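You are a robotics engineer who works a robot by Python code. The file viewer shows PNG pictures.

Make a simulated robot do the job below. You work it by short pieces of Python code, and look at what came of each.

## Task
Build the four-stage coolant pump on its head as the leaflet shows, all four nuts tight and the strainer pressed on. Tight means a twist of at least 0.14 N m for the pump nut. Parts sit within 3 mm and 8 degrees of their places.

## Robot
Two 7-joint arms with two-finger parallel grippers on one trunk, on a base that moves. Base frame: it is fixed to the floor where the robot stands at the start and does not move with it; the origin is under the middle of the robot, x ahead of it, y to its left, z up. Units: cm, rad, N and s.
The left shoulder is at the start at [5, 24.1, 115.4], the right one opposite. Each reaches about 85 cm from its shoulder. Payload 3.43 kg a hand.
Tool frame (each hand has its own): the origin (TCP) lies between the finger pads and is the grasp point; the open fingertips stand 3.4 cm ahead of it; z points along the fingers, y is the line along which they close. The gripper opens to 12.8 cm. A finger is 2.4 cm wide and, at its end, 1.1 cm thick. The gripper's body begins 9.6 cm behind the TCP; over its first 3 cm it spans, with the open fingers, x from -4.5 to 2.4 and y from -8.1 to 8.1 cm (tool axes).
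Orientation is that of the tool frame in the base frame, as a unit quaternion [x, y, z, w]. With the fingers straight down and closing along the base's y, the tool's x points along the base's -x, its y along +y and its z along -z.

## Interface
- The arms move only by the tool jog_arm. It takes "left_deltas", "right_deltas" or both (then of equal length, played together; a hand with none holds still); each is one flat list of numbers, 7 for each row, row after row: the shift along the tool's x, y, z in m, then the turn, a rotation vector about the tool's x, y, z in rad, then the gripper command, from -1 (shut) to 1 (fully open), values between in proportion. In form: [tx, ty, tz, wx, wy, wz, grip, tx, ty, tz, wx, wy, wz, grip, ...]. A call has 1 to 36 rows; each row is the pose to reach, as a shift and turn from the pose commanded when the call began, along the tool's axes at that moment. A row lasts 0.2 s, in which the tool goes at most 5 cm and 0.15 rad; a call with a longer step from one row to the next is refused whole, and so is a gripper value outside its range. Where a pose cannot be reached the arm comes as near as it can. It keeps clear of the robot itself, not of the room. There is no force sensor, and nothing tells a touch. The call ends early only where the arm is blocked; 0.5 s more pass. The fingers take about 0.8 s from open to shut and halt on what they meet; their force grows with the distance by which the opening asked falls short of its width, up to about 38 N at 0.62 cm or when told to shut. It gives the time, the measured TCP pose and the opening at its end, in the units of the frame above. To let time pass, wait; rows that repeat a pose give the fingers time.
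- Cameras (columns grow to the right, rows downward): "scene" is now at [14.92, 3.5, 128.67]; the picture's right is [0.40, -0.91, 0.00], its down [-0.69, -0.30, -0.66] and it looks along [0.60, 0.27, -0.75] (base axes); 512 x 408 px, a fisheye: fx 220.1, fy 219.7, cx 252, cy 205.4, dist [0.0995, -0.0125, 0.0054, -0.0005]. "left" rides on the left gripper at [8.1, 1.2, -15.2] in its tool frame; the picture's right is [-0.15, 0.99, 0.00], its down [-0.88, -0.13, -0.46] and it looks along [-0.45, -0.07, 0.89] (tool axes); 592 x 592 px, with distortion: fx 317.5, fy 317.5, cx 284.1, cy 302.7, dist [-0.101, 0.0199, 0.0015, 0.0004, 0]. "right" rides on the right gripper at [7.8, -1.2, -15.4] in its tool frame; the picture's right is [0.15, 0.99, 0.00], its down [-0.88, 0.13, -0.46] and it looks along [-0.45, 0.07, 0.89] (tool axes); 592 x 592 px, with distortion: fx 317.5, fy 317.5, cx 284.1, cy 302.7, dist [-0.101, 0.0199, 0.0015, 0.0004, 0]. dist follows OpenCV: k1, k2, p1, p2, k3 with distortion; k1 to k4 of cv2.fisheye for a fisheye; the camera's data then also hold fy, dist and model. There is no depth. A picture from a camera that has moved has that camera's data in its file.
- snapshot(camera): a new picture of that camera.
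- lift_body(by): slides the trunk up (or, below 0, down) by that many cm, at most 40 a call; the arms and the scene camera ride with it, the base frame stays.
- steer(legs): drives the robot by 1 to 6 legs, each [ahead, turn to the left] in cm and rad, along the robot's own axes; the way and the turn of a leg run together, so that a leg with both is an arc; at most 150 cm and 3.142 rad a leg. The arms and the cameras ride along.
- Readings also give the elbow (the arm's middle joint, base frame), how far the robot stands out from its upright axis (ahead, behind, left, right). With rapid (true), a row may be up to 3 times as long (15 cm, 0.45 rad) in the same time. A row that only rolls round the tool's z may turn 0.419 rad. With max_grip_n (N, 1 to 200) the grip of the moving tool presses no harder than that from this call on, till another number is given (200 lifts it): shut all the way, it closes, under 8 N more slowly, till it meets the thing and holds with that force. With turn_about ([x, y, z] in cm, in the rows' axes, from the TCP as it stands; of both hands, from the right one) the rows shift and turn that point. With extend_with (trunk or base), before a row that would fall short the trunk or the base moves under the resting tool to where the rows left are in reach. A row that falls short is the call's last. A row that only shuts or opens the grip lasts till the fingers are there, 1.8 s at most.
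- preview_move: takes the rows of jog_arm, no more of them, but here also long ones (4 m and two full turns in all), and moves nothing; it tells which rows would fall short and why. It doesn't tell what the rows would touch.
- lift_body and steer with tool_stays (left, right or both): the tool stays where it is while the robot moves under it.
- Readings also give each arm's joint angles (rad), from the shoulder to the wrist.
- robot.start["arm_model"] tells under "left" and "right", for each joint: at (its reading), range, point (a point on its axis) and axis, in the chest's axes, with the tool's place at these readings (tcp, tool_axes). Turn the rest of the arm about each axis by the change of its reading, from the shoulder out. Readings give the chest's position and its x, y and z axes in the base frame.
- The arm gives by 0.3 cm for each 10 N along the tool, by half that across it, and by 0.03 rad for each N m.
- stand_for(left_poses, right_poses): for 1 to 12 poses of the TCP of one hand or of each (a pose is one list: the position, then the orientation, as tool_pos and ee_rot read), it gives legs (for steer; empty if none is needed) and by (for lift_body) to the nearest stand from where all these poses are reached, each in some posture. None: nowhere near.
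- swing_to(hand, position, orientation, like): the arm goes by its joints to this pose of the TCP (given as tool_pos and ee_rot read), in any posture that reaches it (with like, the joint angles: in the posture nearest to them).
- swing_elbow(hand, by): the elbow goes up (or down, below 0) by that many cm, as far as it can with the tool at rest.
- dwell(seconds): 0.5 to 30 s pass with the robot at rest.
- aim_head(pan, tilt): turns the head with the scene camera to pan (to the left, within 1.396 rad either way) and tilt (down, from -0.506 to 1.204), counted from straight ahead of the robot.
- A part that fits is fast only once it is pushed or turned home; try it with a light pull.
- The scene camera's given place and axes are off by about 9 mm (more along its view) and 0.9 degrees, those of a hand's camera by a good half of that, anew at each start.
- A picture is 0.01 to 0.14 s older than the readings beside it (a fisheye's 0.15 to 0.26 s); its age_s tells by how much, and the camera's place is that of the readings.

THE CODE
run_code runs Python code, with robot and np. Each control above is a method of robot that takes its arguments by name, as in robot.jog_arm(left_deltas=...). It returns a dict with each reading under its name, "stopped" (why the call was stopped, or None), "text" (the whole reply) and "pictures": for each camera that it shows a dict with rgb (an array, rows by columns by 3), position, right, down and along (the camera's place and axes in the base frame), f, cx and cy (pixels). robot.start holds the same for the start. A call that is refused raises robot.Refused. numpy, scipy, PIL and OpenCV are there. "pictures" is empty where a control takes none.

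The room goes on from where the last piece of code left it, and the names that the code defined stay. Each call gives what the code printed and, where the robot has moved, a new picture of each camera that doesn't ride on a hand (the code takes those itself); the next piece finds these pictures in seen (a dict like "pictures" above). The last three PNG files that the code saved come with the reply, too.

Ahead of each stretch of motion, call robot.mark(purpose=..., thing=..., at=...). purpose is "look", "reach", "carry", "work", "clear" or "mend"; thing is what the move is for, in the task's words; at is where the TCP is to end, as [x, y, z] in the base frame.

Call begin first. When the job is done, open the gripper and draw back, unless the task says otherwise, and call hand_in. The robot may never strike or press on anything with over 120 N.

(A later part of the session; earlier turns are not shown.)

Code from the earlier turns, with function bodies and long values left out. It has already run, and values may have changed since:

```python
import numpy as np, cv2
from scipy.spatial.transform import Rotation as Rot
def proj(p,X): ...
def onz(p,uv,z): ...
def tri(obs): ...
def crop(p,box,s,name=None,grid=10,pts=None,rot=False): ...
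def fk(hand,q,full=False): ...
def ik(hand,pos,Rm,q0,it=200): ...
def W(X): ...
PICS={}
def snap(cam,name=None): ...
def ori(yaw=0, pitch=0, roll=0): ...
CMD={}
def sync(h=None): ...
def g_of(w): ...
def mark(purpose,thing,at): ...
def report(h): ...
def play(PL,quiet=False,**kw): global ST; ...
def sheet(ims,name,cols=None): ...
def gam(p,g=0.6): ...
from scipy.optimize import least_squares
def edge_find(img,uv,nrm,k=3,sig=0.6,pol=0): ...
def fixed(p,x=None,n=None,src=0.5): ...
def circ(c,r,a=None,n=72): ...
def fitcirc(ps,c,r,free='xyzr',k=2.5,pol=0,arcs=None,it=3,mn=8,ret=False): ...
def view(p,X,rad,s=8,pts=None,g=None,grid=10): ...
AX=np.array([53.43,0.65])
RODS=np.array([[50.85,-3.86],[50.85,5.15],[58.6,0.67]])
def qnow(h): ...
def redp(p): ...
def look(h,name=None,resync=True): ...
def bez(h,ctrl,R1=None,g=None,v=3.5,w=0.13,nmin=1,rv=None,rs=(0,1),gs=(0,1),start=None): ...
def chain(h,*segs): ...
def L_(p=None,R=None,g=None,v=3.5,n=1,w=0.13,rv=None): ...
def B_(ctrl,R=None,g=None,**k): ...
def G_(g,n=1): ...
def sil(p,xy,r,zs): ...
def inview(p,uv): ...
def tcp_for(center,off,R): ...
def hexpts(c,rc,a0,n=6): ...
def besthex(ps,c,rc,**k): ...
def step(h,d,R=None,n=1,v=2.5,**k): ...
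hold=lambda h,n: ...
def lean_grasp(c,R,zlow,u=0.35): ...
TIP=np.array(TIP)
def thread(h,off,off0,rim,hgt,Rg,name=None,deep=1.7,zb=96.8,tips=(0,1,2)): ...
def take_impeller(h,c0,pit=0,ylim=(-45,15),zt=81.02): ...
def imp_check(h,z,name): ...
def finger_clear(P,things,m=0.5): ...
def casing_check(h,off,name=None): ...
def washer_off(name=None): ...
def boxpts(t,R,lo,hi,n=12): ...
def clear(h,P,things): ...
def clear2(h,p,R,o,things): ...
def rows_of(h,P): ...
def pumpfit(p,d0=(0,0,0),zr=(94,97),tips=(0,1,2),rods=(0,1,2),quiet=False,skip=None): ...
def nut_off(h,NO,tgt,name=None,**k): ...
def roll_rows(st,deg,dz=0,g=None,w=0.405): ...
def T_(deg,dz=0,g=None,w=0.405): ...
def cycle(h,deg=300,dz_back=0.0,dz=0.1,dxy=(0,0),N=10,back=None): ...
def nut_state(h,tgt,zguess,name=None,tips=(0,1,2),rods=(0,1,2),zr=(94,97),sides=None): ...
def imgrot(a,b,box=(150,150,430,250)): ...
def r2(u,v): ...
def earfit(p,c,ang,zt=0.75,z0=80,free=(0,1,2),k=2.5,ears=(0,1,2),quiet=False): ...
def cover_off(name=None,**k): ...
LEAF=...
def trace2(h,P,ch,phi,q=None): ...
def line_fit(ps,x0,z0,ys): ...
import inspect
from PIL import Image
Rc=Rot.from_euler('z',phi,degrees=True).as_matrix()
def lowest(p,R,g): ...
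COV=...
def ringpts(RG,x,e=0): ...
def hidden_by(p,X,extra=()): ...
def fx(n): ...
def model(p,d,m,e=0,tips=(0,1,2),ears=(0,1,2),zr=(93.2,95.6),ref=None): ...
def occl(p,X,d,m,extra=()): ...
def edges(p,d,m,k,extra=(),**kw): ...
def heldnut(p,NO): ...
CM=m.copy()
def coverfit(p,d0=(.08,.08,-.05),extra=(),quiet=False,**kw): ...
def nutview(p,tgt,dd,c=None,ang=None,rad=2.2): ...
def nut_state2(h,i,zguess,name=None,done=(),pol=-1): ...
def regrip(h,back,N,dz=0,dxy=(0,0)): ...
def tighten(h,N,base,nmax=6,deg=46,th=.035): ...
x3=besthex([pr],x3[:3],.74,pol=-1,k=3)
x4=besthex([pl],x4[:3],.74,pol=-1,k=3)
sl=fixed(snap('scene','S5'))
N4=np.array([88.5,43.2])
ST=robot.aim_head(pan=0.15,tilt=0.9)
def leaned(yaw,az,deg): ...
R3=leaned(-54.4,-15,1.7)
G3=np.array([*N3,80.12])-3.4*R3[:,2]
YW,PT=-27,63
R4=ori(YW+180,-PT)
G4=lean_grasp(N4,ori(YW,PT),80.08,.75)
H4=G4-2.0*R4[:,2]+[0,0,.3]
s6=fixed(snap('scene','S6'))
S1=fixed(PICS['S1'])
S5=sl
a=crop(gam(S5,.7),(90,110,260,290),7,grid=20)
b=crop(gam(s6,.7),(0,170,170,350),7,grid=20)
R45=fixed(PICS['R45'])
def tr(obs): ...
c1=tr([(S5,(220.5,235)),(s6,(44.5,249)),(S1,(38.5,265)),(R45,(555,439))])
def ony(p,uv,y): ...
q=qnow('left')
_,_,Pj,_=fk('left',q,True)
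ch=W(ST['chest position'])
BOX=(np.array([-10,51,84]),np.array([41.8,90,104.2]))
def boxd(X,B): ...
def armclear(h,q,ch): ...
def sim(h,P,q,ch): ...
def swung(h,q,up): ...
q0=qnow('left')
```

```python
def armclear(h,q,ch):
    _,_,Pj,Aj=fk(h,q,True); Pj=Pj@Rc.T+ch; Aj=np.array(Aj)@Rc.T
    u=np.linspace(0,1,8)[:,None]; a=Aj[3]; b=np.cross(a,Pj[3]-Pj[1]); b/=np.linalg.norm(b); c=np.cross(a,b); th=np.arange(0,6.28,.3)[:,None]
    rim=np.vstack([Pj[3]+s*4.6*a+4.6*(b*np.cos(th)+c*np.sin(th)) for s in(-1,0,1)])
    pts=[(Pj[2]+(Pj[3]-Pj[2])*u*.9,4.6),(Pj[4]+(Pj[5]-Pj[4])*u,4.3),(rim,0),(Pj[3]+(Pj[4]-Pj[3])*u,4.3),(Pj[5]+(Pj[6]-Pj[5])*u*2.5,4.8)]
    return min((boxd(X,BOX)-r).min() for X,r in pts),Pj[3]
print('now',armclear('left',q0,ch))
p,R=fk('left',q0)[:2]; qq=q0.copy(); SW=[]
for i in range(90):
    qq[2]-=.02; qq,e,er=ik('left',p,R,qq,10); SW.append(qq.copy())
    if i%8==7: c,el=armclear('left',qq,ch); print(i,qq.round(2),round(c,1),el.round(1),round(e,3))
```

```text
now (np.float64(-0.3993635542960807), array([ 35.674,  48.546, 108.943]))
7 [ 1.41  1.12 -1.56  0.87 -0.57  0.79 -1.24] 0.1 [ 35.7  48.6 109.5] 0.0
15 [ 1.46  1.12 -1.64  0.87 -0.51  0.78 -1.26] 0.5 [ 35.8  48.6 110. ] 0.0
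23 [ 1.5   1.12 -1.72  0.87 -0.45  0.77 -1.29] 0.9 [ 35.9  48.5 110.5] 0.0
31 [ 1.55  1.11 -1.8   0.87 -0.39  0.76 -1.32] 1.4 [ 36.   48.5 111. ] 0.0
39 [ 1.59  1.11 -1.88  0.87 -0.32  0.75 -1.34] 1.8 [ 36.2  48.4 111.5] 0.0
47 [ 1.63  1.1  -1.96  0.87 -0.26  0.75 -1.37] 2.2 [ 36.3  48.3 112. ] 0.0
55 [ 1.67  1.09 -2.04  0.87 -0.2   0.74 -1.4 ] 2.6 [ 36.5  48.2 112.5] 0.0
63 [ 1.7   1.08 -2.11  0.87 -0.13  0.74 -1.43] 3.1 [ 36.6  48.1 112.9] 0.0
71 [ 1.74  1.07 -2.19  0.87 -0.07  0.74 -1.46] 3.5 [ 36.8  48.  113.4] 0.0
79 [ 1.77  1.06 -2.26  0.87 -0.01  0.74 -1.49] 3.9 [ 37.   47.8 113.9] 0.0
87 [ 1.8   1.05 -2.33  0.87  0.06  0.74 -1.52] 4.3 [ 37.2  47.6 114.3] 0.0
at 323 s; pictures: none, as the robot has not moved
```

```python
qs=swung('left',q0.copy(),6.0); print(qs,armclear('left',qs,ch))
PLf=chain('left',B_([H4+[1.0,-.4,9],H4+[.5,0,4],H4],R4,g_of(2.4),v=1.8,nmin=7)); PG=PLf+L_(G4,n=2)(PLf[-1])
q1,o=sim('left',PG,qs,ch); print(o.round(1),q1,'leaf',clear('left',PG,LEAF))
for yw in (-70,-90,-110):
  for lift in (0,3.7):
    RP=ori(yw+180,-PT); GP=G4-np.array([*N4,80.0]); GP=Rot.from_euler('z',yw-YW,degrees=True).apply(GP)+TIP[1,:3]+[0,0,1.2]
    st=(G4+[0,0,lift],R4,-1)
    PB=bez(None,[G4+[-1,.5,9],[82,45.5,101],[74,43,106]],ori(YW+175,-PT),None,start=st); PB+=bez(None,[[64,36,109],GP+[2,9,6],GP],RP,None,start=PB[-1])
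    q2,o=sim('left',PB,q1,ch+[0,0,lift]); print('  to pump',yw,lift,len(PB),'min clear',o[:,0].min().round(1),o[:,0].argmin(),'ik',o[:,1].max().round(2),'elbow',o[-1,2:5].round(1),q2.round(2),'leaf',clear('left',PB,LEAF))
```

```text
[ 1.841  1.025 -2.427  0.874  0.159  0.742 -1.566] (np.float64(4.876048441971709), array([ 37.543,  47.346, 114.987]))
[[  4.9   0.   38.3  46.8 114.7   0.7  -1.6   0.2]
 [  4.7   0.   39.2  46.2 114.1   0.7  -1.6   0.2]
 [  4.2   0.   40.   45.7 113.2   0.7  -1.6   0.2]
 [  3.5   0.   40.5  45.3 112.    0.7  -1.6   0.3]
 [  2.7   0.   40.8  45.  110.9   0.7  -1.7   0.3]
 [  2.    0.   41.   44.7 109.8   0.7  -1.7   0.3]
 [  1.6   0.   41.1  44.5 108.8   0.7  -1.8   0.4]
 [  1.1   0.   41.2  44.3 107.9   0.7  -1.8   0.4]
 [  1.8   0.   42.1  43.3 106.9   0.7  -1.8   0.4]
 [  2.9   0.   43.   42.  105.8   0.8  -1.8   0.4]] [ 1.358  0.775 -2.177  0.482  0.425  0.761 -1.767] leaf 1.54
  to pump -70 0 25 min clear -2.0 18 ik 0.0 elbow [ 26.3  51.8 117.1] [ 2.54  1.36 -2.54  2.49 -1.03  0.37 -0.5 ] leaf 1.76
  to pump -70 3.7 23 min clear 0.0 15 ik 0.0 elbow [ 27.1  51.7 119.9] [ 2.37  1.36 -2.54  2.49 -1.12  0.28 -0.55] leaf 1.79
  to pump -90 0 25 min clear 0.6 16 ik 0.0 elbow [ 30.8  49.8 120. ] [ 2.36  1.18 -2.43  2.2  -0.29  0.68 -1.37] leaf 1.76
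  to pump -90 3.7 23 min clear 3.7 14 ik 0.0 elbow [ 31.8  49.8 122.3] [ 2.23  1.18 -2.42  2.19 -0.3   0.62 -1.47] leaf 1.79
  to pump -110 0 25 min clear 2.1 0 ik 0.0 elbow [ 37.1  46.  121.5] [ 2.17  0.95 -2.3   1.89 -0.12  1.05 -1.67] leaf 1.76
  to pump -110 3.7 23 min clear 4.4 0 ik 0.0 elbow [ 38.   45.9 123.8] [ 2.08  0.95 -2.31  1.89 -0.14  1.01 -1.74] leaf 1.79
at 323 s; pictures: none, as the robot has not moved
```

```python
mark('mend','left elbow clear of the machine',CMD['left'][0])
ST=robot.swing_elbow(hand='left',by=6.5); print(ST['stopped']); sync(); report('left')
ch=W(ST['chest position']); qs=qnow('left'); print(ch,armclear('left',qs,ch))
H4=G4+[.1,0,1.5]
PLf=chain('left',B_([G4+[1.8,0,11],G4+[1.2,0,5],H4],R4,g_of(2.4),v=1.8,nmin=8)); PG=PLf+L_(G4,n=2)(PLf[-1])
q1,o=sim('left',PG,qs,ch); print(o.round(1),q1,'leaf',clear('left',PG,LEAF))
PRt=chain('right',B_([G3+[-.5,0,5],G3+[0,0,1.3]],R3,g_of(2.6),v=1.8,nmin=len(PLf)))
print(len(PLf),len(PRt),robot.preview_move(left_deltas=rows_of('left',PLf),right_deltas=rows_of('right',PRt))['text'])
```

```text
None
left t 325.2 at [82.101 47.372 93.86 ] ypr [149.315 -60.481  -1.29 ] err [0. 0. 0.] rot err [0. 0. 0.] open 2.29 q [1.843, 1.023, -2.433, 0.876, 0.168, 0.742, -1.573]
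[ 14.838  -2.26  112.06 ] (np.float64(5.092203548321359), array([ 37.531,  47.343, 115.241]))
[[  5.2   0.   38.6  46.6 114.9   0.7  -1.6   0.2]
 [  5.2   0.   39.7  45.8 114.3   0.7  -1.6   0.2]
 [  5.    0.   40.9  44.9 113.5   0.8  -1.6   0.2]
 [  4.9   0.   41.9  44.  112.3   0.8  -1.6   0.3]
 [  4.5   0.   42.6  43.2 111.    0.8  -1.6   0.3]
 [  3.9   0.   42.9  42.8 109.7   0.8  -1.6   0.3]
 [  3.3   0.   43.   42.5 108.7   0.8  -1.7   0.4]
 [  2.9   0.   42.9  42.5 107.8   0.8  -1.7   0.4]
 [  2.6   0.   42.8  42.5 107.1   0.7  -1.8   0.4]
 [  2.8   0.   42.9  42.2 106.5   0.8  -1.8   0.4]
 [  3.1   0.   43.1  41.8 105.8   0.8  -1.8   0.4]] [ 1.349  0.765 -2.181  0.464  0.435  0.768 -1.768] leaf 1.53
9 9 every row is in reach
at 325 s; pictures: scene
```

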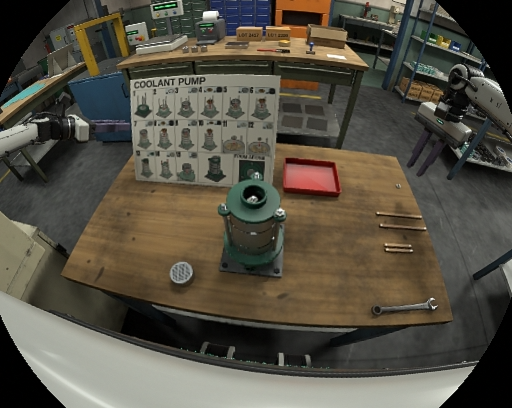

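```python
mark('reach','third and fourth nut',G3)
play({'left':PLf,'right':PRt},max_grip_n=10)
ch=W(ST['chest position']); print(ch,armclear('left',qnow('left'),ch))
pr=look('right','R51'); pl=look('left','L35')
x3=besthex([pr],x3[:3],.74,pol=-1,k=3); x4=besthex([pl],x4[:3],.74,pol=-1,k=3)
sheet([view(pr,x3[:3],3,8,[hexpts(x3[:3],x3[3],x3[4],3)],grid=0),view(pl,x4[:3],3,8,[hexpts(x4[:3],x4[3],x4[4],3)],grid=0)],'/tmp/b.png')
Image.fromarray(pl['rgb']).resize((888,888),Image.LANCZOS).save('/tmp/c.png')
```

```text
left t 327.4 at [86.585 44.388 83.99 ] ypr [153.061 -62.954   0.057] err [ 0.016  0.153 -0.203] rot err [-0.002  0.053  0.011] open 2.35 q [1.4, 0.826, -2.101, 0.56, 0.288, 0.724, -1.707]
right t 327.4 at [ 78.323 -42.165  84.84 ] ypr [-54.299   0.738   1.077] err [-0.01   0.039  0.021] rot err [0.466 0.337 0.113] open 2.64 q [1.595, 0.463, -1.887, 0.454, -1.286, 1.435, -2.236]
[ 14.94  -2.21 111.21] (np.float64(1.928064399801904), array([ 42.333,  43.167, 106.431]))
  hex [ 78.494 -42.195  80.65    0.74    5.388] res 0.12
  hex [ 88.412  43.233  80.65    0.728 -17.592] res 0.13
at 327 s; pictures: scene, b.png, c.png
```

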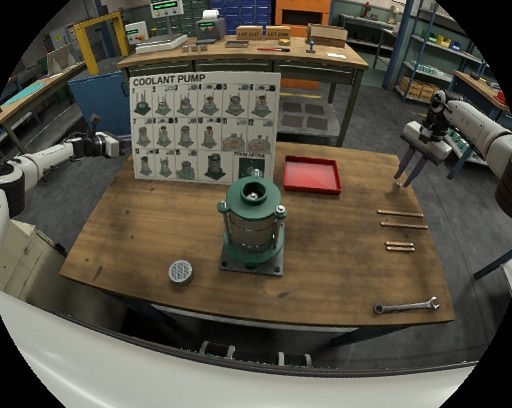

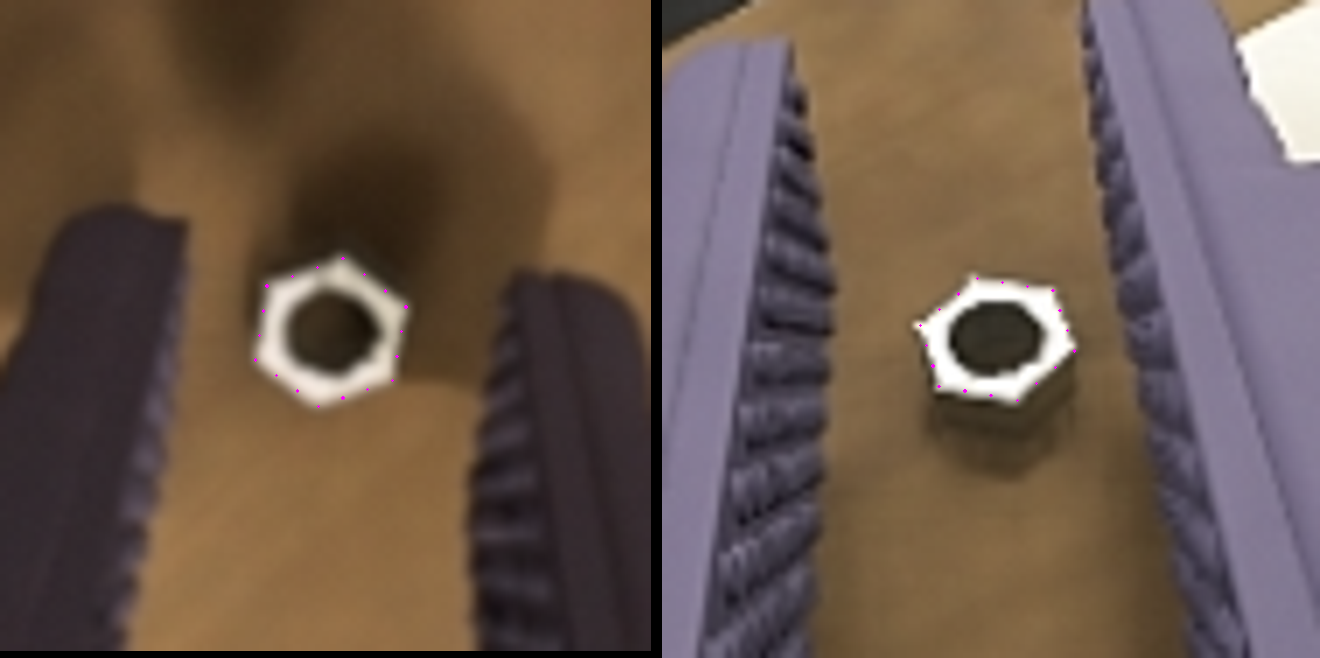

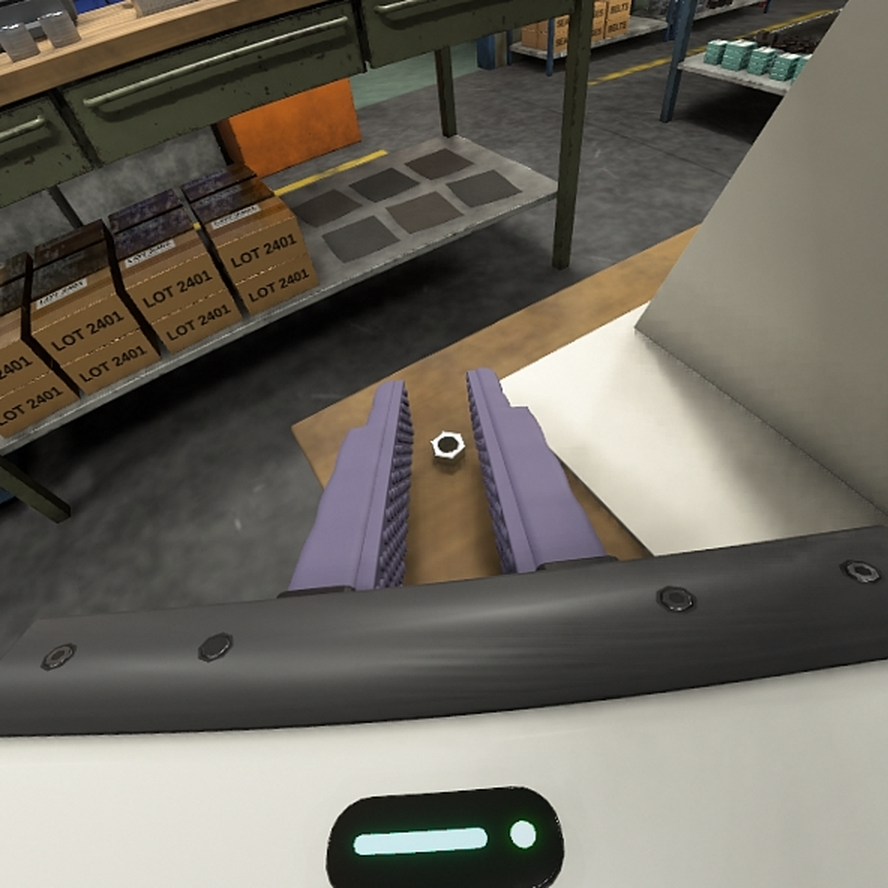

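```python
t,R=pl['tl']; o=pl['open']/2
ol=np.array([[x,s*o,3.4] for s in(-1,1) for x in np.linspace(-1.2,1.2,9)]+[[x,s*o,z] for s in(-1,1) for x in(-1.2,1.2) for z in np.arange(0,3.4,.3)])
view(pl,x4[:3]+[0,0,1],3,12,[t+ol@R.T],g=.7,grid=0).save('/tmp/a.png')
# side view of a finger from the start picture
crop(gam(S1,.7),(20,120,160,200),8,grid=0).save('/tmp/b.png')
```

```text
at 327 s; pictures: a.png, b.png
```

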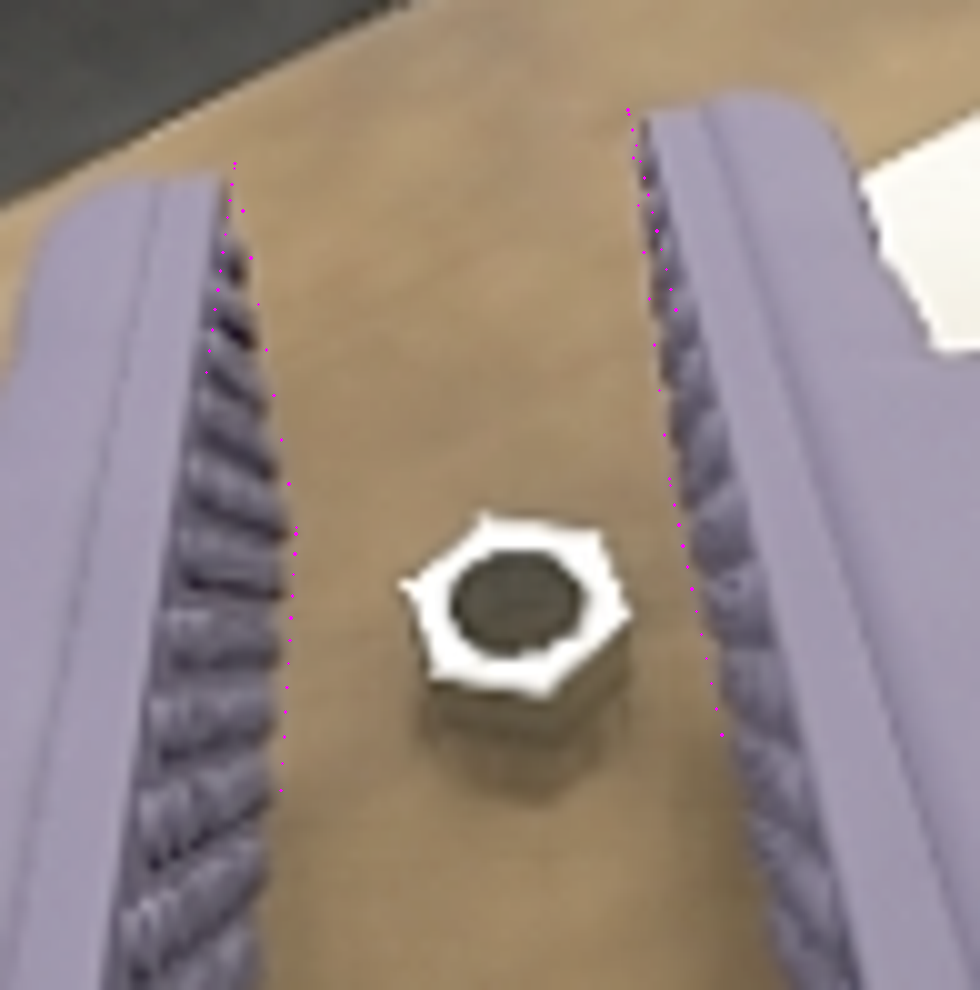

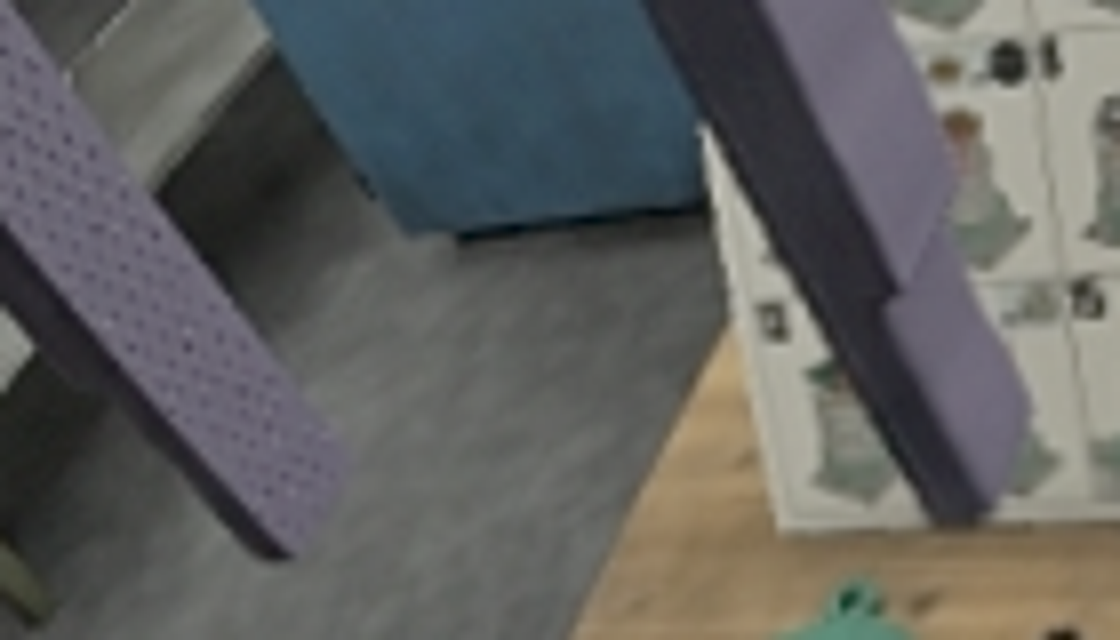

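```python
G4=lean_grasp(x4[:2],ori(YW,PT),80.1,.75); G3=np.array([*x3[:2],80.12])-3.4*R3[:,2]
q1,o=sim('left',chain('left',L_(G4,R4,n=3)),qnow('left'),ch); print(o.round(1))
play({'left':chain('left',L_(G4,R4,n=3)),'right':chain('right',L_(G3,R3,n=3))},max_grip_n=10)
pr=look('right','R52',False); pl=look('left','L36',False)
x3=besthex([pr],x3[:3],.74,pol=-1,k=3); x4=besthex([pl],x4[:3],.74,pol=-1,k=3)
for p,x in((pr,x3),(pl,x4)):
    t,R=p['tl']; C=t+np.array([[a,b*p['open']/2,3.4] for a in(-1.2,1.2) for b in(-1,1)])@R.T; print('in tool',R.T@(x[:3]-t),'corner z',C[:,2].round(2))
sheet([view(pr,x3[:3],3,8,[hexpts(x3[:3],x3[3],x3[4],3)],grid=0),view(pl,x4[:3],3,8,[hexpts(x4[:3],x4[3],x4[4],3)],grid=0)],'/tmp/b.png')
```

```text
[[  2.    0.   42.3  43.1 106.2   0.7  -1.7   0.3]
 [  2.1   0.   42.3  43.  105.9   0.7  -1.7   0.3]
 [  2.2   0.   42.4  42.9 105.6   0.7  -1.7   0.3]]
left t 328.3 at [86.464 44.281 82.91 ] ypr [153.145 -62.951  -0.026] err [0.084 0.013 0.197] rot err [0.033 0.038 0.168] open 2.35 q [1.367, 0.815, -2.08, 0.541, 0.3, 0.726, -1.728]
right t 328.3 at [ 78.288 -42.174  83.46 ] ypr [-54.199   1.539   1.211] err [-0.109 -0.005 -0.059] rot err [-0.106 -0.238  0.216] open 2.62 q [1.576, 0.476, -1.89, 0.489, -1.295, 1.396, -2.217]
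  hex [ 78.436 -42.269  80.65    0.738   4.661] res 0.09
  hex [ 88.452  43.205  80.65    0.733 -16.934] res 0.13
in tool [-0.003  0.002  2.855] corner z [80.11 80.17 80.05 80.1 ]
in tool [-0.936 -0.071  3.027] corner z [80.25 80.25 82.39 82.39]
at 328 s; pictures: scene, b.png
```

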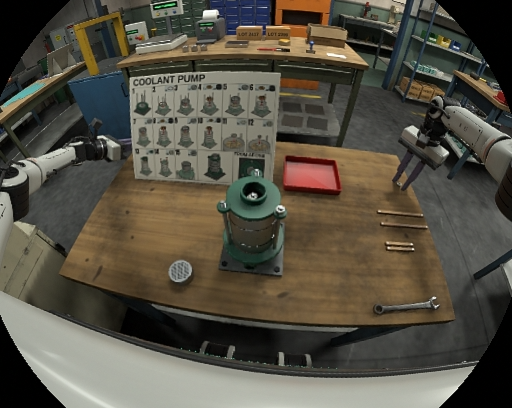

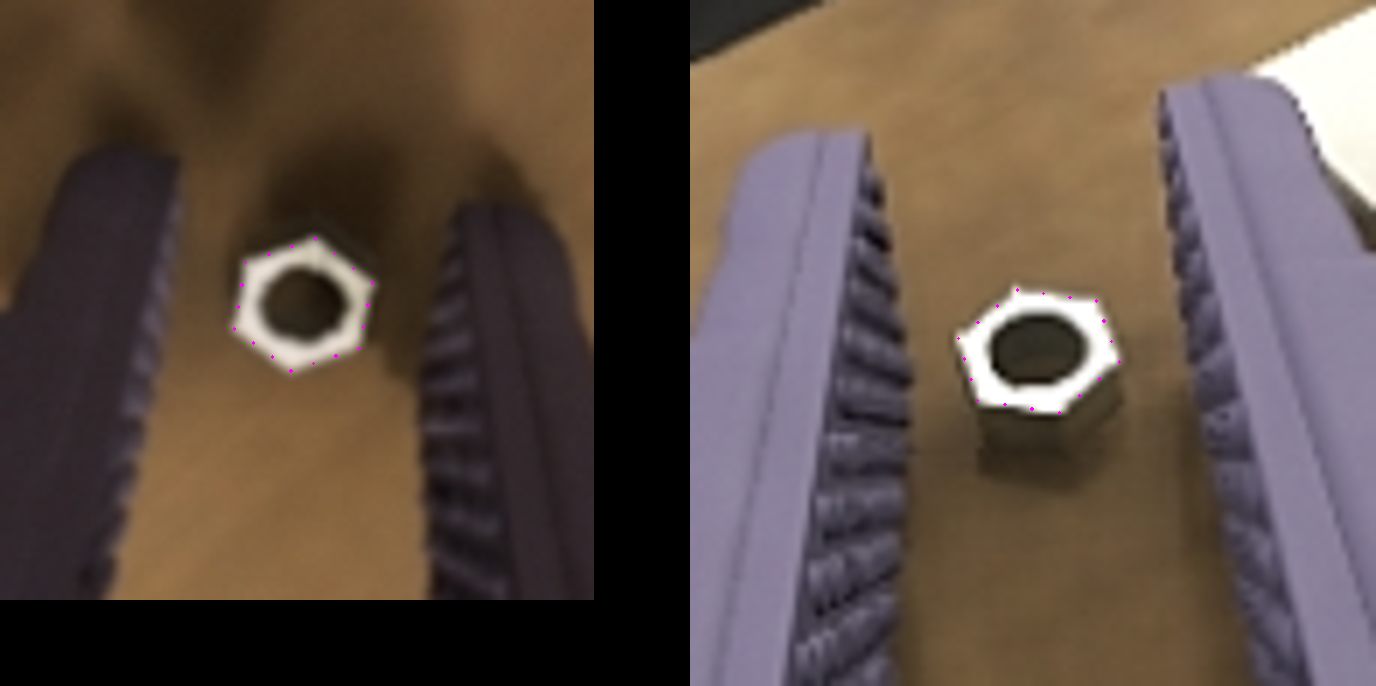

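```python
play({'left':chain('left',L_(CMD['left'][0]-[0,0,.15],n=1),G_(g_of(.4))),'right':hold('right',1)+chain('right',G_(g_of(.4)))},max_grip_n=10)
pr=look('right','R53',False); pl=look('left','L37',False)
x3=besthex([pr],x3[:3],.74,pol=-1,k=3); x4=besthex([pl],x4[:3],.74,pol=-1,k=3)
for p,x in((pr,x3),(pl,x4)):
    t,R=p['tl']; C=t+np.array([[a,b*p['open']/2,3.4] for a in(-1.2,1.2) for b in(-1,1)])@R.T; print('in tool',R.T@(x[:3]-t),'corner z',C[:,2].round(2),p['open'])
NR3=pr['tl'][1].T@(x3[:3]-pr['tl'][0]); NL4=pl['tl'][1].T@(x4[:3]-pl['tl'][0]); RL4=pl['tl'][1].copy(); A4=x4[4]
sheet([view(pr,x3[:3],3,8,[hexpts(x3[:3],x3[3],x3[4],3)],grid=0),view(pl,x4[:3],3,8,[hexpts(x4[:3],x4[3],x4[4],3)],grid=0)],'/tmp/b.png')
```

```text
left t 329.9 at [86.346 44.121 82.79 ] ypr [153.061 -62.954   0.057] err [-0.035 -0.147  0.227] rot err [-0.002  0.053  0.011] open 1.25 q [1.36, 0.81, -2.077, 0.534, 0.302, 0.73, -1.731]
right t 329.9 at [ 78.269 -42.168  83.46 ] ypr [-54.346   1.936   1.1  ] err [-0.128  0.002 -0.059] rot err [-0.494 -0.379  0.067] open 1.28 q [1.581, 0.482, -1.895, 0.506, -1.302, 1.391, -2.203]
  hex [ 78.436 -42.253  80.65    0.729   5.074] res 0.13
  hex [ 88.435  43.055  80.65    0.73  -25.727] res 0.1
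in tool [-0.001  0.004  2.822] corner z [80.1  80.13 80.02 80.04] 1.28
in tool [-0.8   -0.009  3.03 ] corner z [80.13 80.13 82.27 82.27] 1.25
at 330 s; pictures: scene, b.png
```

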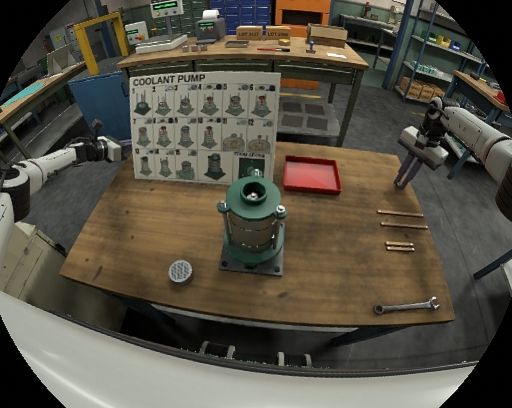

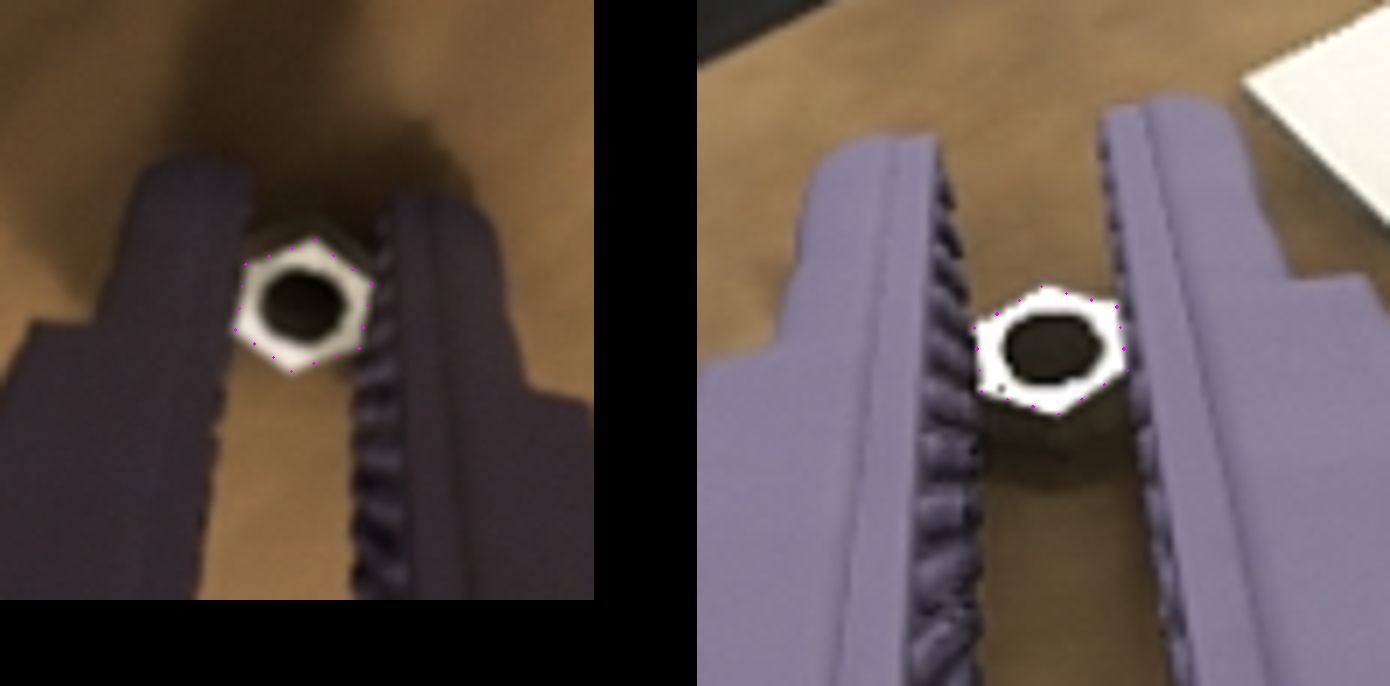

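```python
ch=W(ST['chest position']); T1=TIP[1,:3]; T2=TIP[2,:3]
best=None
for yw in (-105,-115,-125):
    RP=Rot.from_euler('z',yw-YW,degrees=True).as_matrix()@RL4; GP=tcp_for(T1+[0,0,1.3+.65],NL4,RP)
    p0=CMD['left'][0]
    PB=chain('left',B_([p0+[0,0,5],p0+[0,0,11],[82,43.5,102],[75,39,106]],ori(YW+168,-PT),v=3.0),B_([[66,31,109],GP+[3.5,9,7],GP+[.3,.8,2.5],GP],RP,v=3.0))
    q2,o=sim('left',PB,qnow('left'),ch); print(yw,len(PB),'min clear',o[:,0].min().round(1),o[:,0].argmin(),'ik',o[:,1].max().round(2),'elbow',o[-1,2:5].round(1),q2.round(2),'leaf',clear('left',PB,LEAF),'cov',clear('left',PB,COV),np.round([clear('left',[x],LEAF) for x in PB[:14]],1))
    if yw==-115: best=(RP,GP,PB)
RP,GP,PB=best
p0=CMD['right'][0]; WR=np.array([60,-24,101.])
PRt=chain('right',B_([p0+[0,0,4],p0+[-3,1,11],WR],ori(0),v=2.5,rs=(.25,1)))
print(len(PRt)); PRt+=[PRt[-1]]*(len(PB)-len(PRt))
print(robot.preview_move(left_deltas=rows_of('left',PB),right_deltas=rows_of('right',PRt))['text'])
```

```text
-105 27 min clear 1.7 1 ik 0.0 elbow [ 35.4  47.2 120.9] [ 2.23  1.01 -2.32  1.97 -0.14  0.97 -1.6 ] leaf 0.2 cov 1.41 [ 2.   3.   4.3  4.   2.7  1.2  0.2  0.2  1.8  3.8  5.8  7.5  9.2 10.7]
-115 27 min clear 1.7 1 ik 0.0 elbow [ 38.5  44.9 121.3] [ 2.14  0.9  -2.27  1.81 -0.1   1.16 -1.7 ] leaf 0.2 cov 1.41 [ 2.   3.   4.3  4.   2.7  1.2  0.2  0.2  1.8  3.8  5.8  7.5  9.2 10.7]
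-125 27 min clear 1.7 1 ik 0.0 elbow [ 41.5  42.1 121.4] [ 2.07  0.77 -2.23  1.66 -0.08  1.33 -1.79] leaf 0.2 cov 1.41 [ 2.   3.   4.3  4.   2.7  1.2  0.2  0.2  1.8  3.8  5.8  7.5  9.2 10.7]
16
every row is in reach
at 330 s; pictures: scene
```

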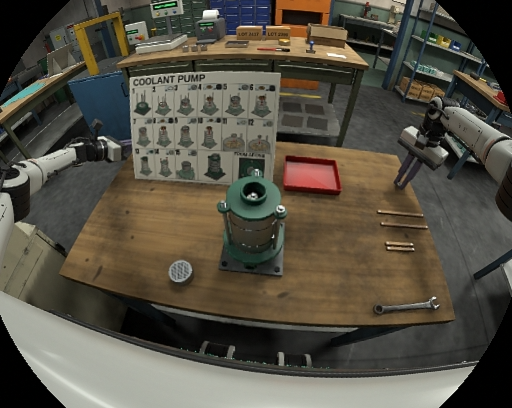

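```python
p0=CMD['left'][0]
PB=chain('left',B_([p0+[0,0,5],p0+[0,1,12],[82,46.5,103],[76,42.5,106]],ori(YW+172,-PT),v=3.0),B_([[68,37,110],GP+[4.5,10,7],GP+[.3,.8,2.5],GP],RP,v=3.0))
q2,o=sim('left',PB,qnow('left'),ch); cl=clear('left',PB,LEAF)
print(len(PB),o[:,0].round(1),'ik',o[:,1].max().round(2),'leaf',cl,'cov',clear('left',PB,COV),np.round([clear('left',[x],LEAF) for x in PB[:14]],1))
PRt=PRt[:16]+[PRt[15]]*(len(PB)-16)
pv=robot.preview_move(left_deltas=rows_of('left',PB),right_deltas=rows_of('right',PRt))['text']; print(pv)
if cl>1.7 and o[:,0].min()>1.5 and 'fall short' not in pv:
    mark('carry','fourth nut to the left tie rod',GP)
    play({'left':PB,'right':PRt},max_grip_n=10)
    ch=W(ST['chest position']); print(ch,armclear('left',qnow('left'),ch))
    pl=look('left','L38'); pr=look('right','R54')
    Image.fromarray(pl['rgb']).resize((888,888),Image.LANCZOS).save('/tmp/c.png')
```

```text
29 [ 1.7  1.6  2.2  3.1  4.3  5.5  6.7  7.8  8.5  8.9  8.6  8.6  8.5  8.3  8.1  7.9  7.8  7.8  7.9  8.1  8.5  9.   9.7 10.4 11.1 11.9 12.5 13.1 13.5] ik 0.0 leaf 1.79 cov 1.41 [2.  3.  4.3 4.8 4.2 3.2 2.7 1.8 2.7 4.1 5.4 6.7 8.3 9.8]
every row is in reach
left t 336.2 at [ 51.983   7.246 102.65 ] ypr [ 64.341 -63.294  -0.447] err [ 0.163 -0.015  0.264] rot err [-0.306 -0.1   -0.212] open 1.25 q [1.93, 0.969, -1.974, 1.801, -0.272, 1.192, -1.546]
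right t 336.2 at [ 59.79  -23.968 100.76 ] ypr [ 0.205 -0.019 -0.113] err [-0.21   0.032 -0.24 ] rot err [-0.113  0.019  0.205] open 1.27 q [2.047, 0.771, -1.782, 1.744, -1.222, 1.637, -2.208]
[ 14.921  -2.204 111.22 ] (np.float64(9.064289472455625), array([ 38.69 ,  46.112, 117.193]))
at 336 s; pictures: scene, c.png
```

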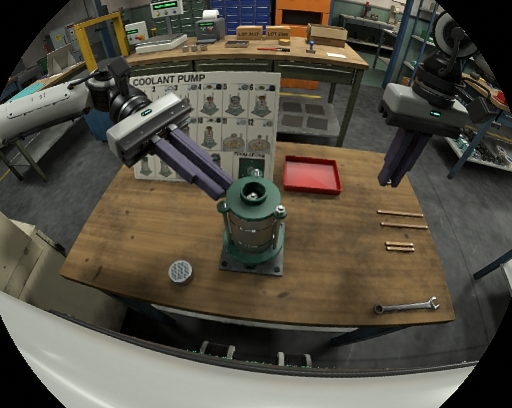

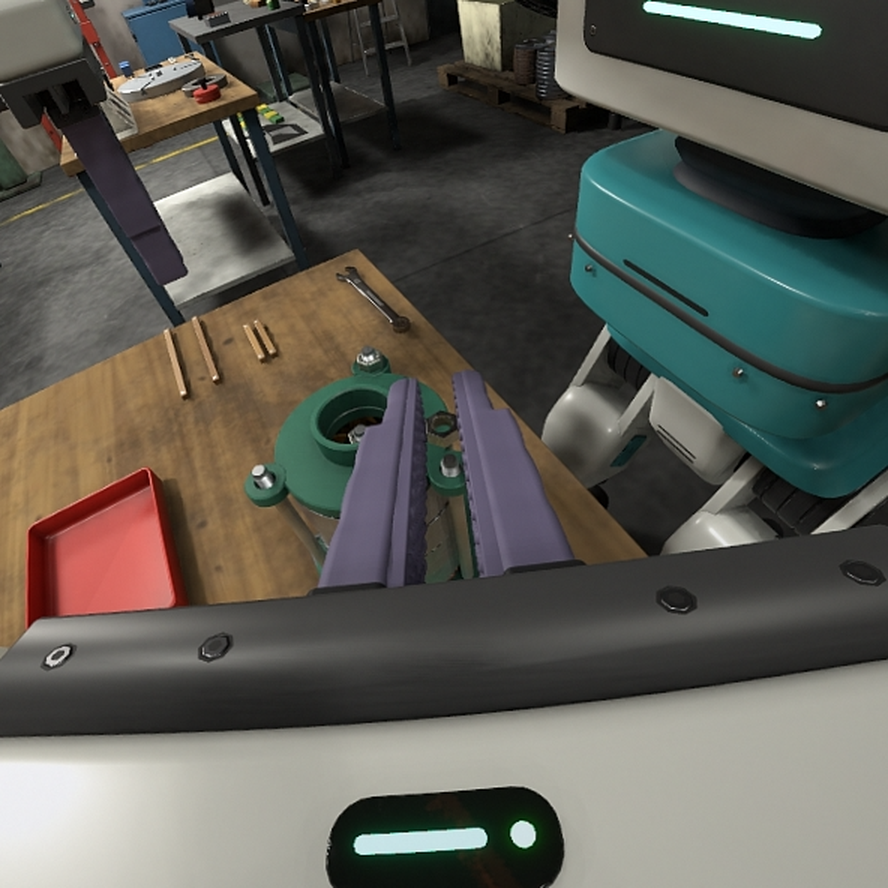

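```python
def heldpts(p,NO,R0,ang):
    t,R=p['tl']; Q=R@R0.T; c=t+R@NO
    top=hexpts(np.zeros(3),.735,ang,3); return c,[c+top@Q.T,c+(top-[0,0,.65])@Q.T,c+circ(np.zeros(3),.43,n=16)@Q.T]
t,R=pl['tl']; c,hp=heldpts(pl,NL4,RL4,A4)
ex=[(c,.8,c[2]-.65,c[2]),(RODS[0]+.05,.85,97.2,97.8)]
dd=coverfit(pl,(0,0,0),extra=ex); print('off',c-dd-T1-[0,0,.65])
tp=fitcirc([pl],T1+dd,.305,'xy',k=2,pol=-1); print(tp[:2]-dd[:2]-T1[:2])
sheet([view(pl,T1+[0,0,1],2.4,10,hp+[circ(T1+dd,.305,n=12)],g=.6,grid=0),view(pl,T1+[0,0,1],2.4,10,None,g=.6,grid=0),view(pl,[*AX,97.5],7,-4,[pl['dbg']],g=.8,grid=0)],'/tmp/a.png')
```

```text
pump d [0.108 0.102 0.024] res 0.32 260
off [ 0.01  -0.181  1.541]
  circ [50.997  5.064 98.374  0.305] med res 0.36 17
[ 0.052 -0.177]
at 336 s; pictures: none, as the robot has not moved
```

View /tmp/a.png

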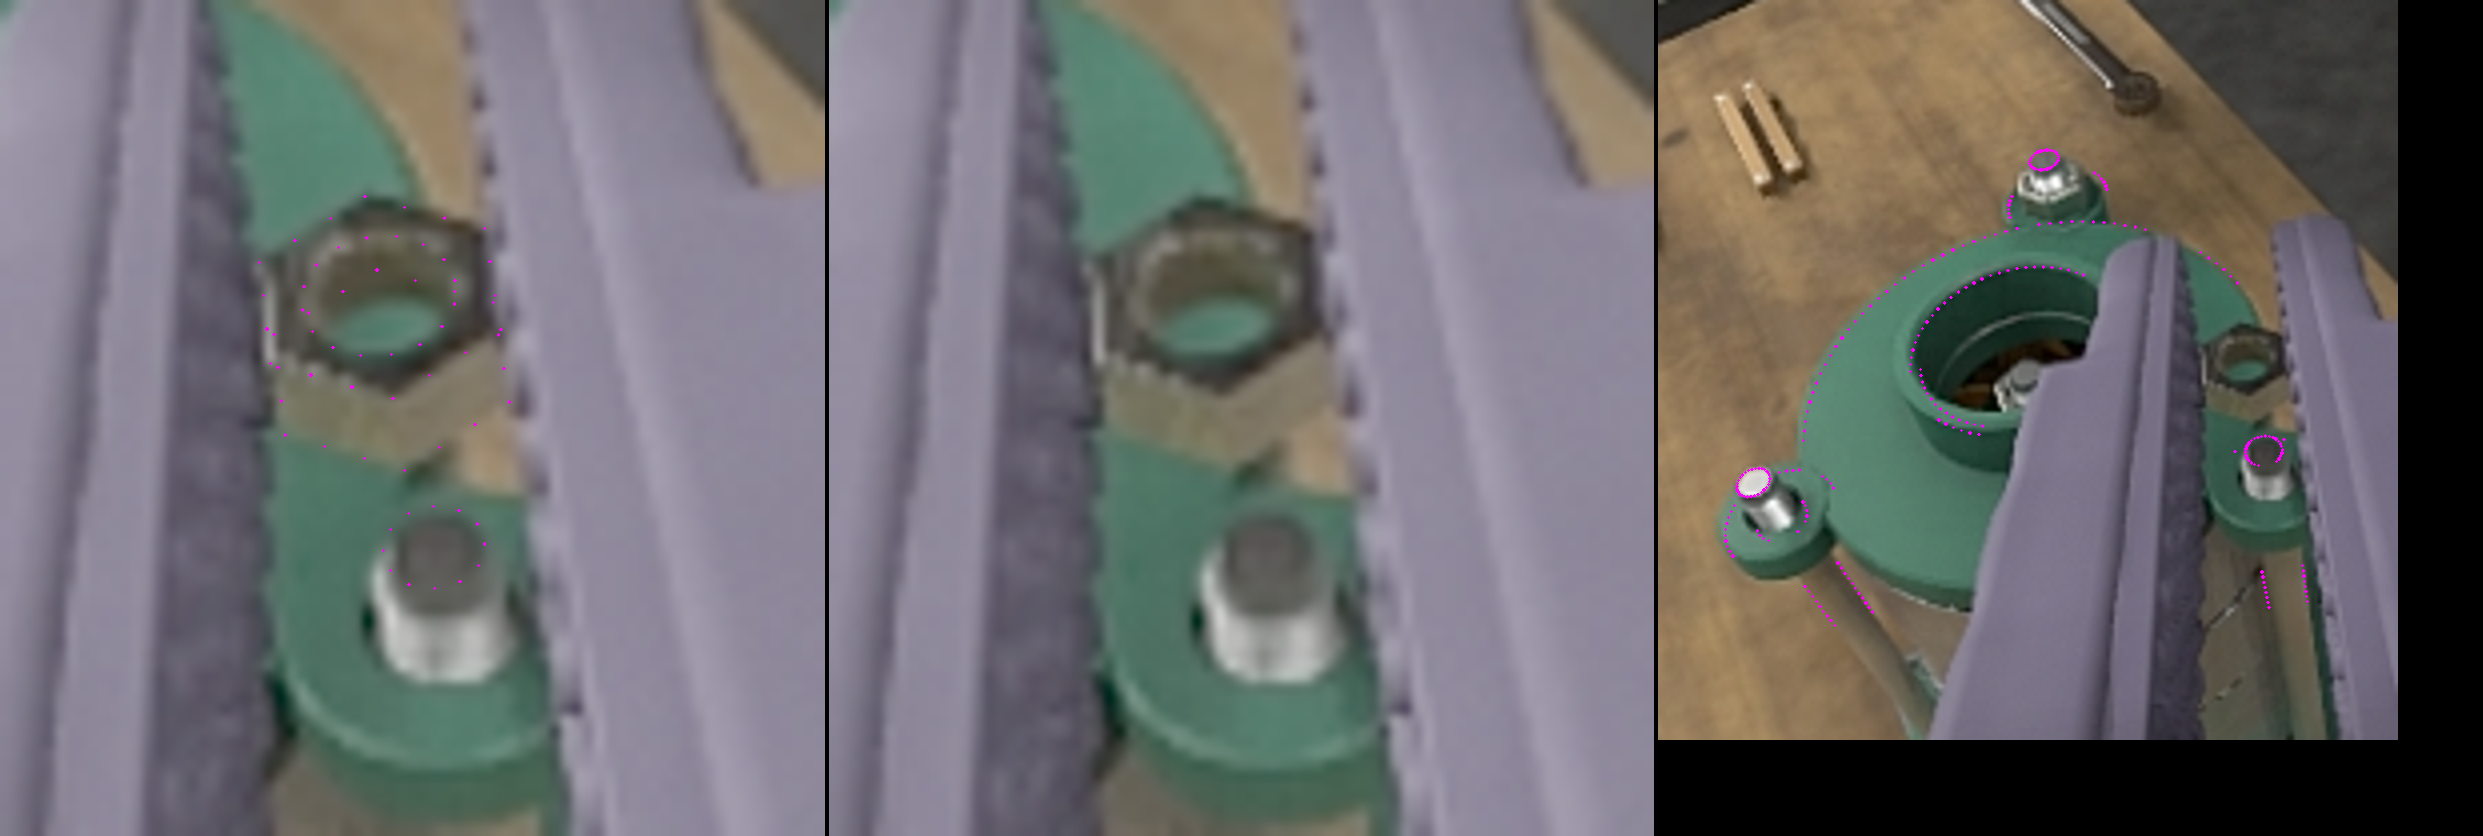

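```python
mark('carry','fourth nut onto the left tie rod',CMD['left'][0]+[0,.19,-1.9])
step('left',[0,.19,-1.3],n=3,max_grip_n=10)
def lcheck(name,resync):
    global pl,dd
    pl=look('left',name,resync); c,hp=heldpts(pl,NL4,RL4,A4)
    dd=coverfit(pl,dd,extra=[(c,.8,c[2]-.65,c[2]),(RODS[0]+.05,.85,97.2,97.8)]); o=c-dd-T1-[0,0,.65]; print('off',o,'open',pl['open'])
    rod=[circ([*(T1[:2]+dd[:2]),97.17+dd[2]],.385,n=16)]
    sheet([view(pl,T1+[0,0,.2],2.2,10,hp+[circ(T1+dd,.305,n=12)]+rod,g=.6,grid=0),view(pl,T1+[0,0,.2],2.2,10,None,g=.6,grid=0)],'/tmp/b.png'); return o
o=lcheck('L39',True)
```

```text
left t 337.2 at [ 51.836   7.434 101.31 ] ypr [ 65.218 -62.913   0.492] err [-0.11   0.048 -0.023] rot err [0.731 0.143 0.08 ] open 1.25 q [1.908, 0.976, -1.981, 1.808, -0.291, 1.18, -1.557]
  pump d [ 0.063  0.005 -0.097] res 0.37 260
off [-0.118  0.093  0.299] open 1.25
at 337 s; pictures: scene, b.png
```

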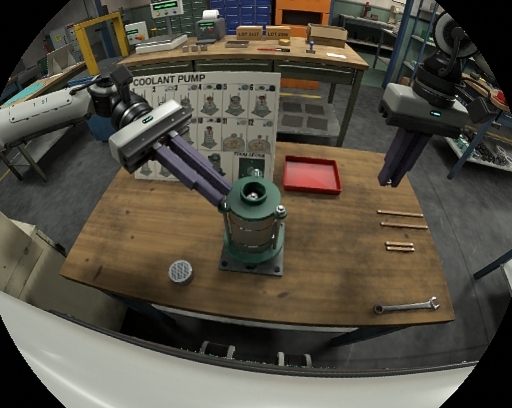

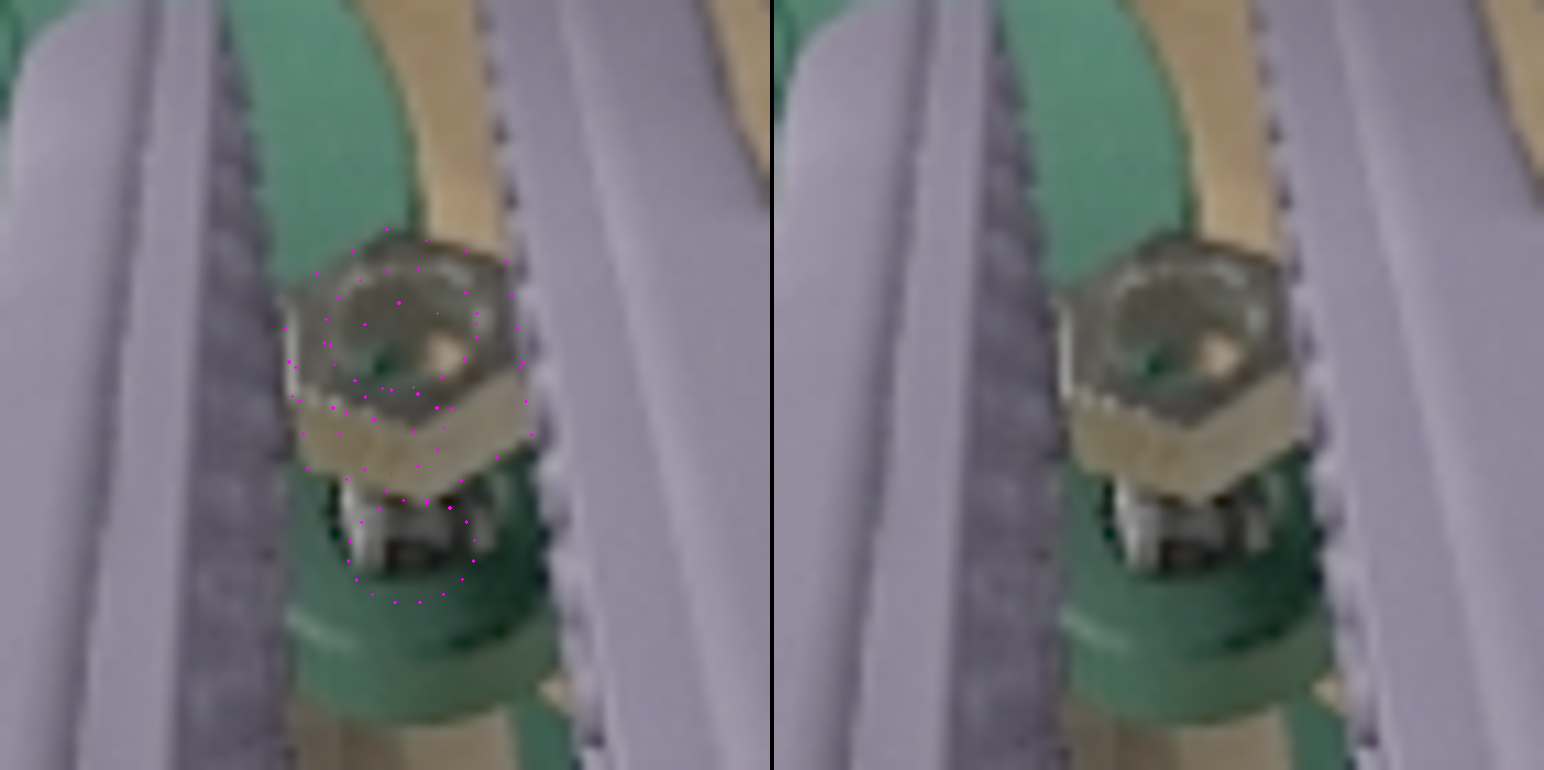

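```python
def rodsonly(p,tips,d0,wz=.07):
    d=np.array(d0,float); a=np.arange(0,360,12.); zs=np.arange(86,95,.3)
    def pts(x,e=0): return np.vstack([circ(TIP[i,:3]+x,.305,a+e*.5) for i in tips]+[b+[0,0,e*.02] for i in (1,2) for b in sil(p,RODS[i]+x[:2],.385,zs)])
    for k in (2.5,2,1.4,1.2):
        X=pts(d); uv=proj(p,X); tt=proj(p,pts(d,1))-uv; tt/=np.linalg.norm(tt,axis=1,keepdims=True); n=np.c_[-tt[:,1],tt[:,0]]
        e,m=edge_find(p['rgb'],uv,n,k); ok=(m>7)&inview(p,uv)&~occl(p,X,d,CM)
        s=least_squares(lambda y:np.r_[((proj(p,pts(y))-e)*n).sum(1)[ok],y[2]/wz*.6],d,loss='cauchy',f_scale=.35); d=s.x
    print('rods only',d,np.median(abs(s.fun)).round(2),ok.sum()); p['dbg']=pts(d)[ok]; return d
p38=fixed(PICS['L38']); d38=rodsonly(p38,(0,1,2),(.1,.1,0)); d39=rodsonly(pl,(0,2),dd)
for p,d in((p38,d38),(pl,d39)):
    c,_=heldpts(p,NL4,RL4,A4); print('off',c-d-T1-[0,0,.65])
def covpts(d,z=97.17): return [circ([*(TIP[i,:2]+d[:2]),z+d[2]],r,n=24) for i in range(3) for r in(1.08,.5)]+[circ([*(AX+d[:2]),98.45+d[2]],r,n=48) for r in(2.15,1.8)]+[circ([*(AX+d[:2]),97.1+d[2]],4.52,n=72)]
view(p38,[*AX,97.5],6.5,-8,[p38['dbg']]+covpts(d38),g=.7,grid=0).save('/tmp/a.png')
```

```text
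rods only [0.099 0.148 0.042] 0.23 154
rods only [ 0.034  0.129 -0.006] 0.26 147
off [ 0.019 -0.227  1.523]
off [-0.09  -0.031  0.208]
at 337 s; pictures: a.png
```

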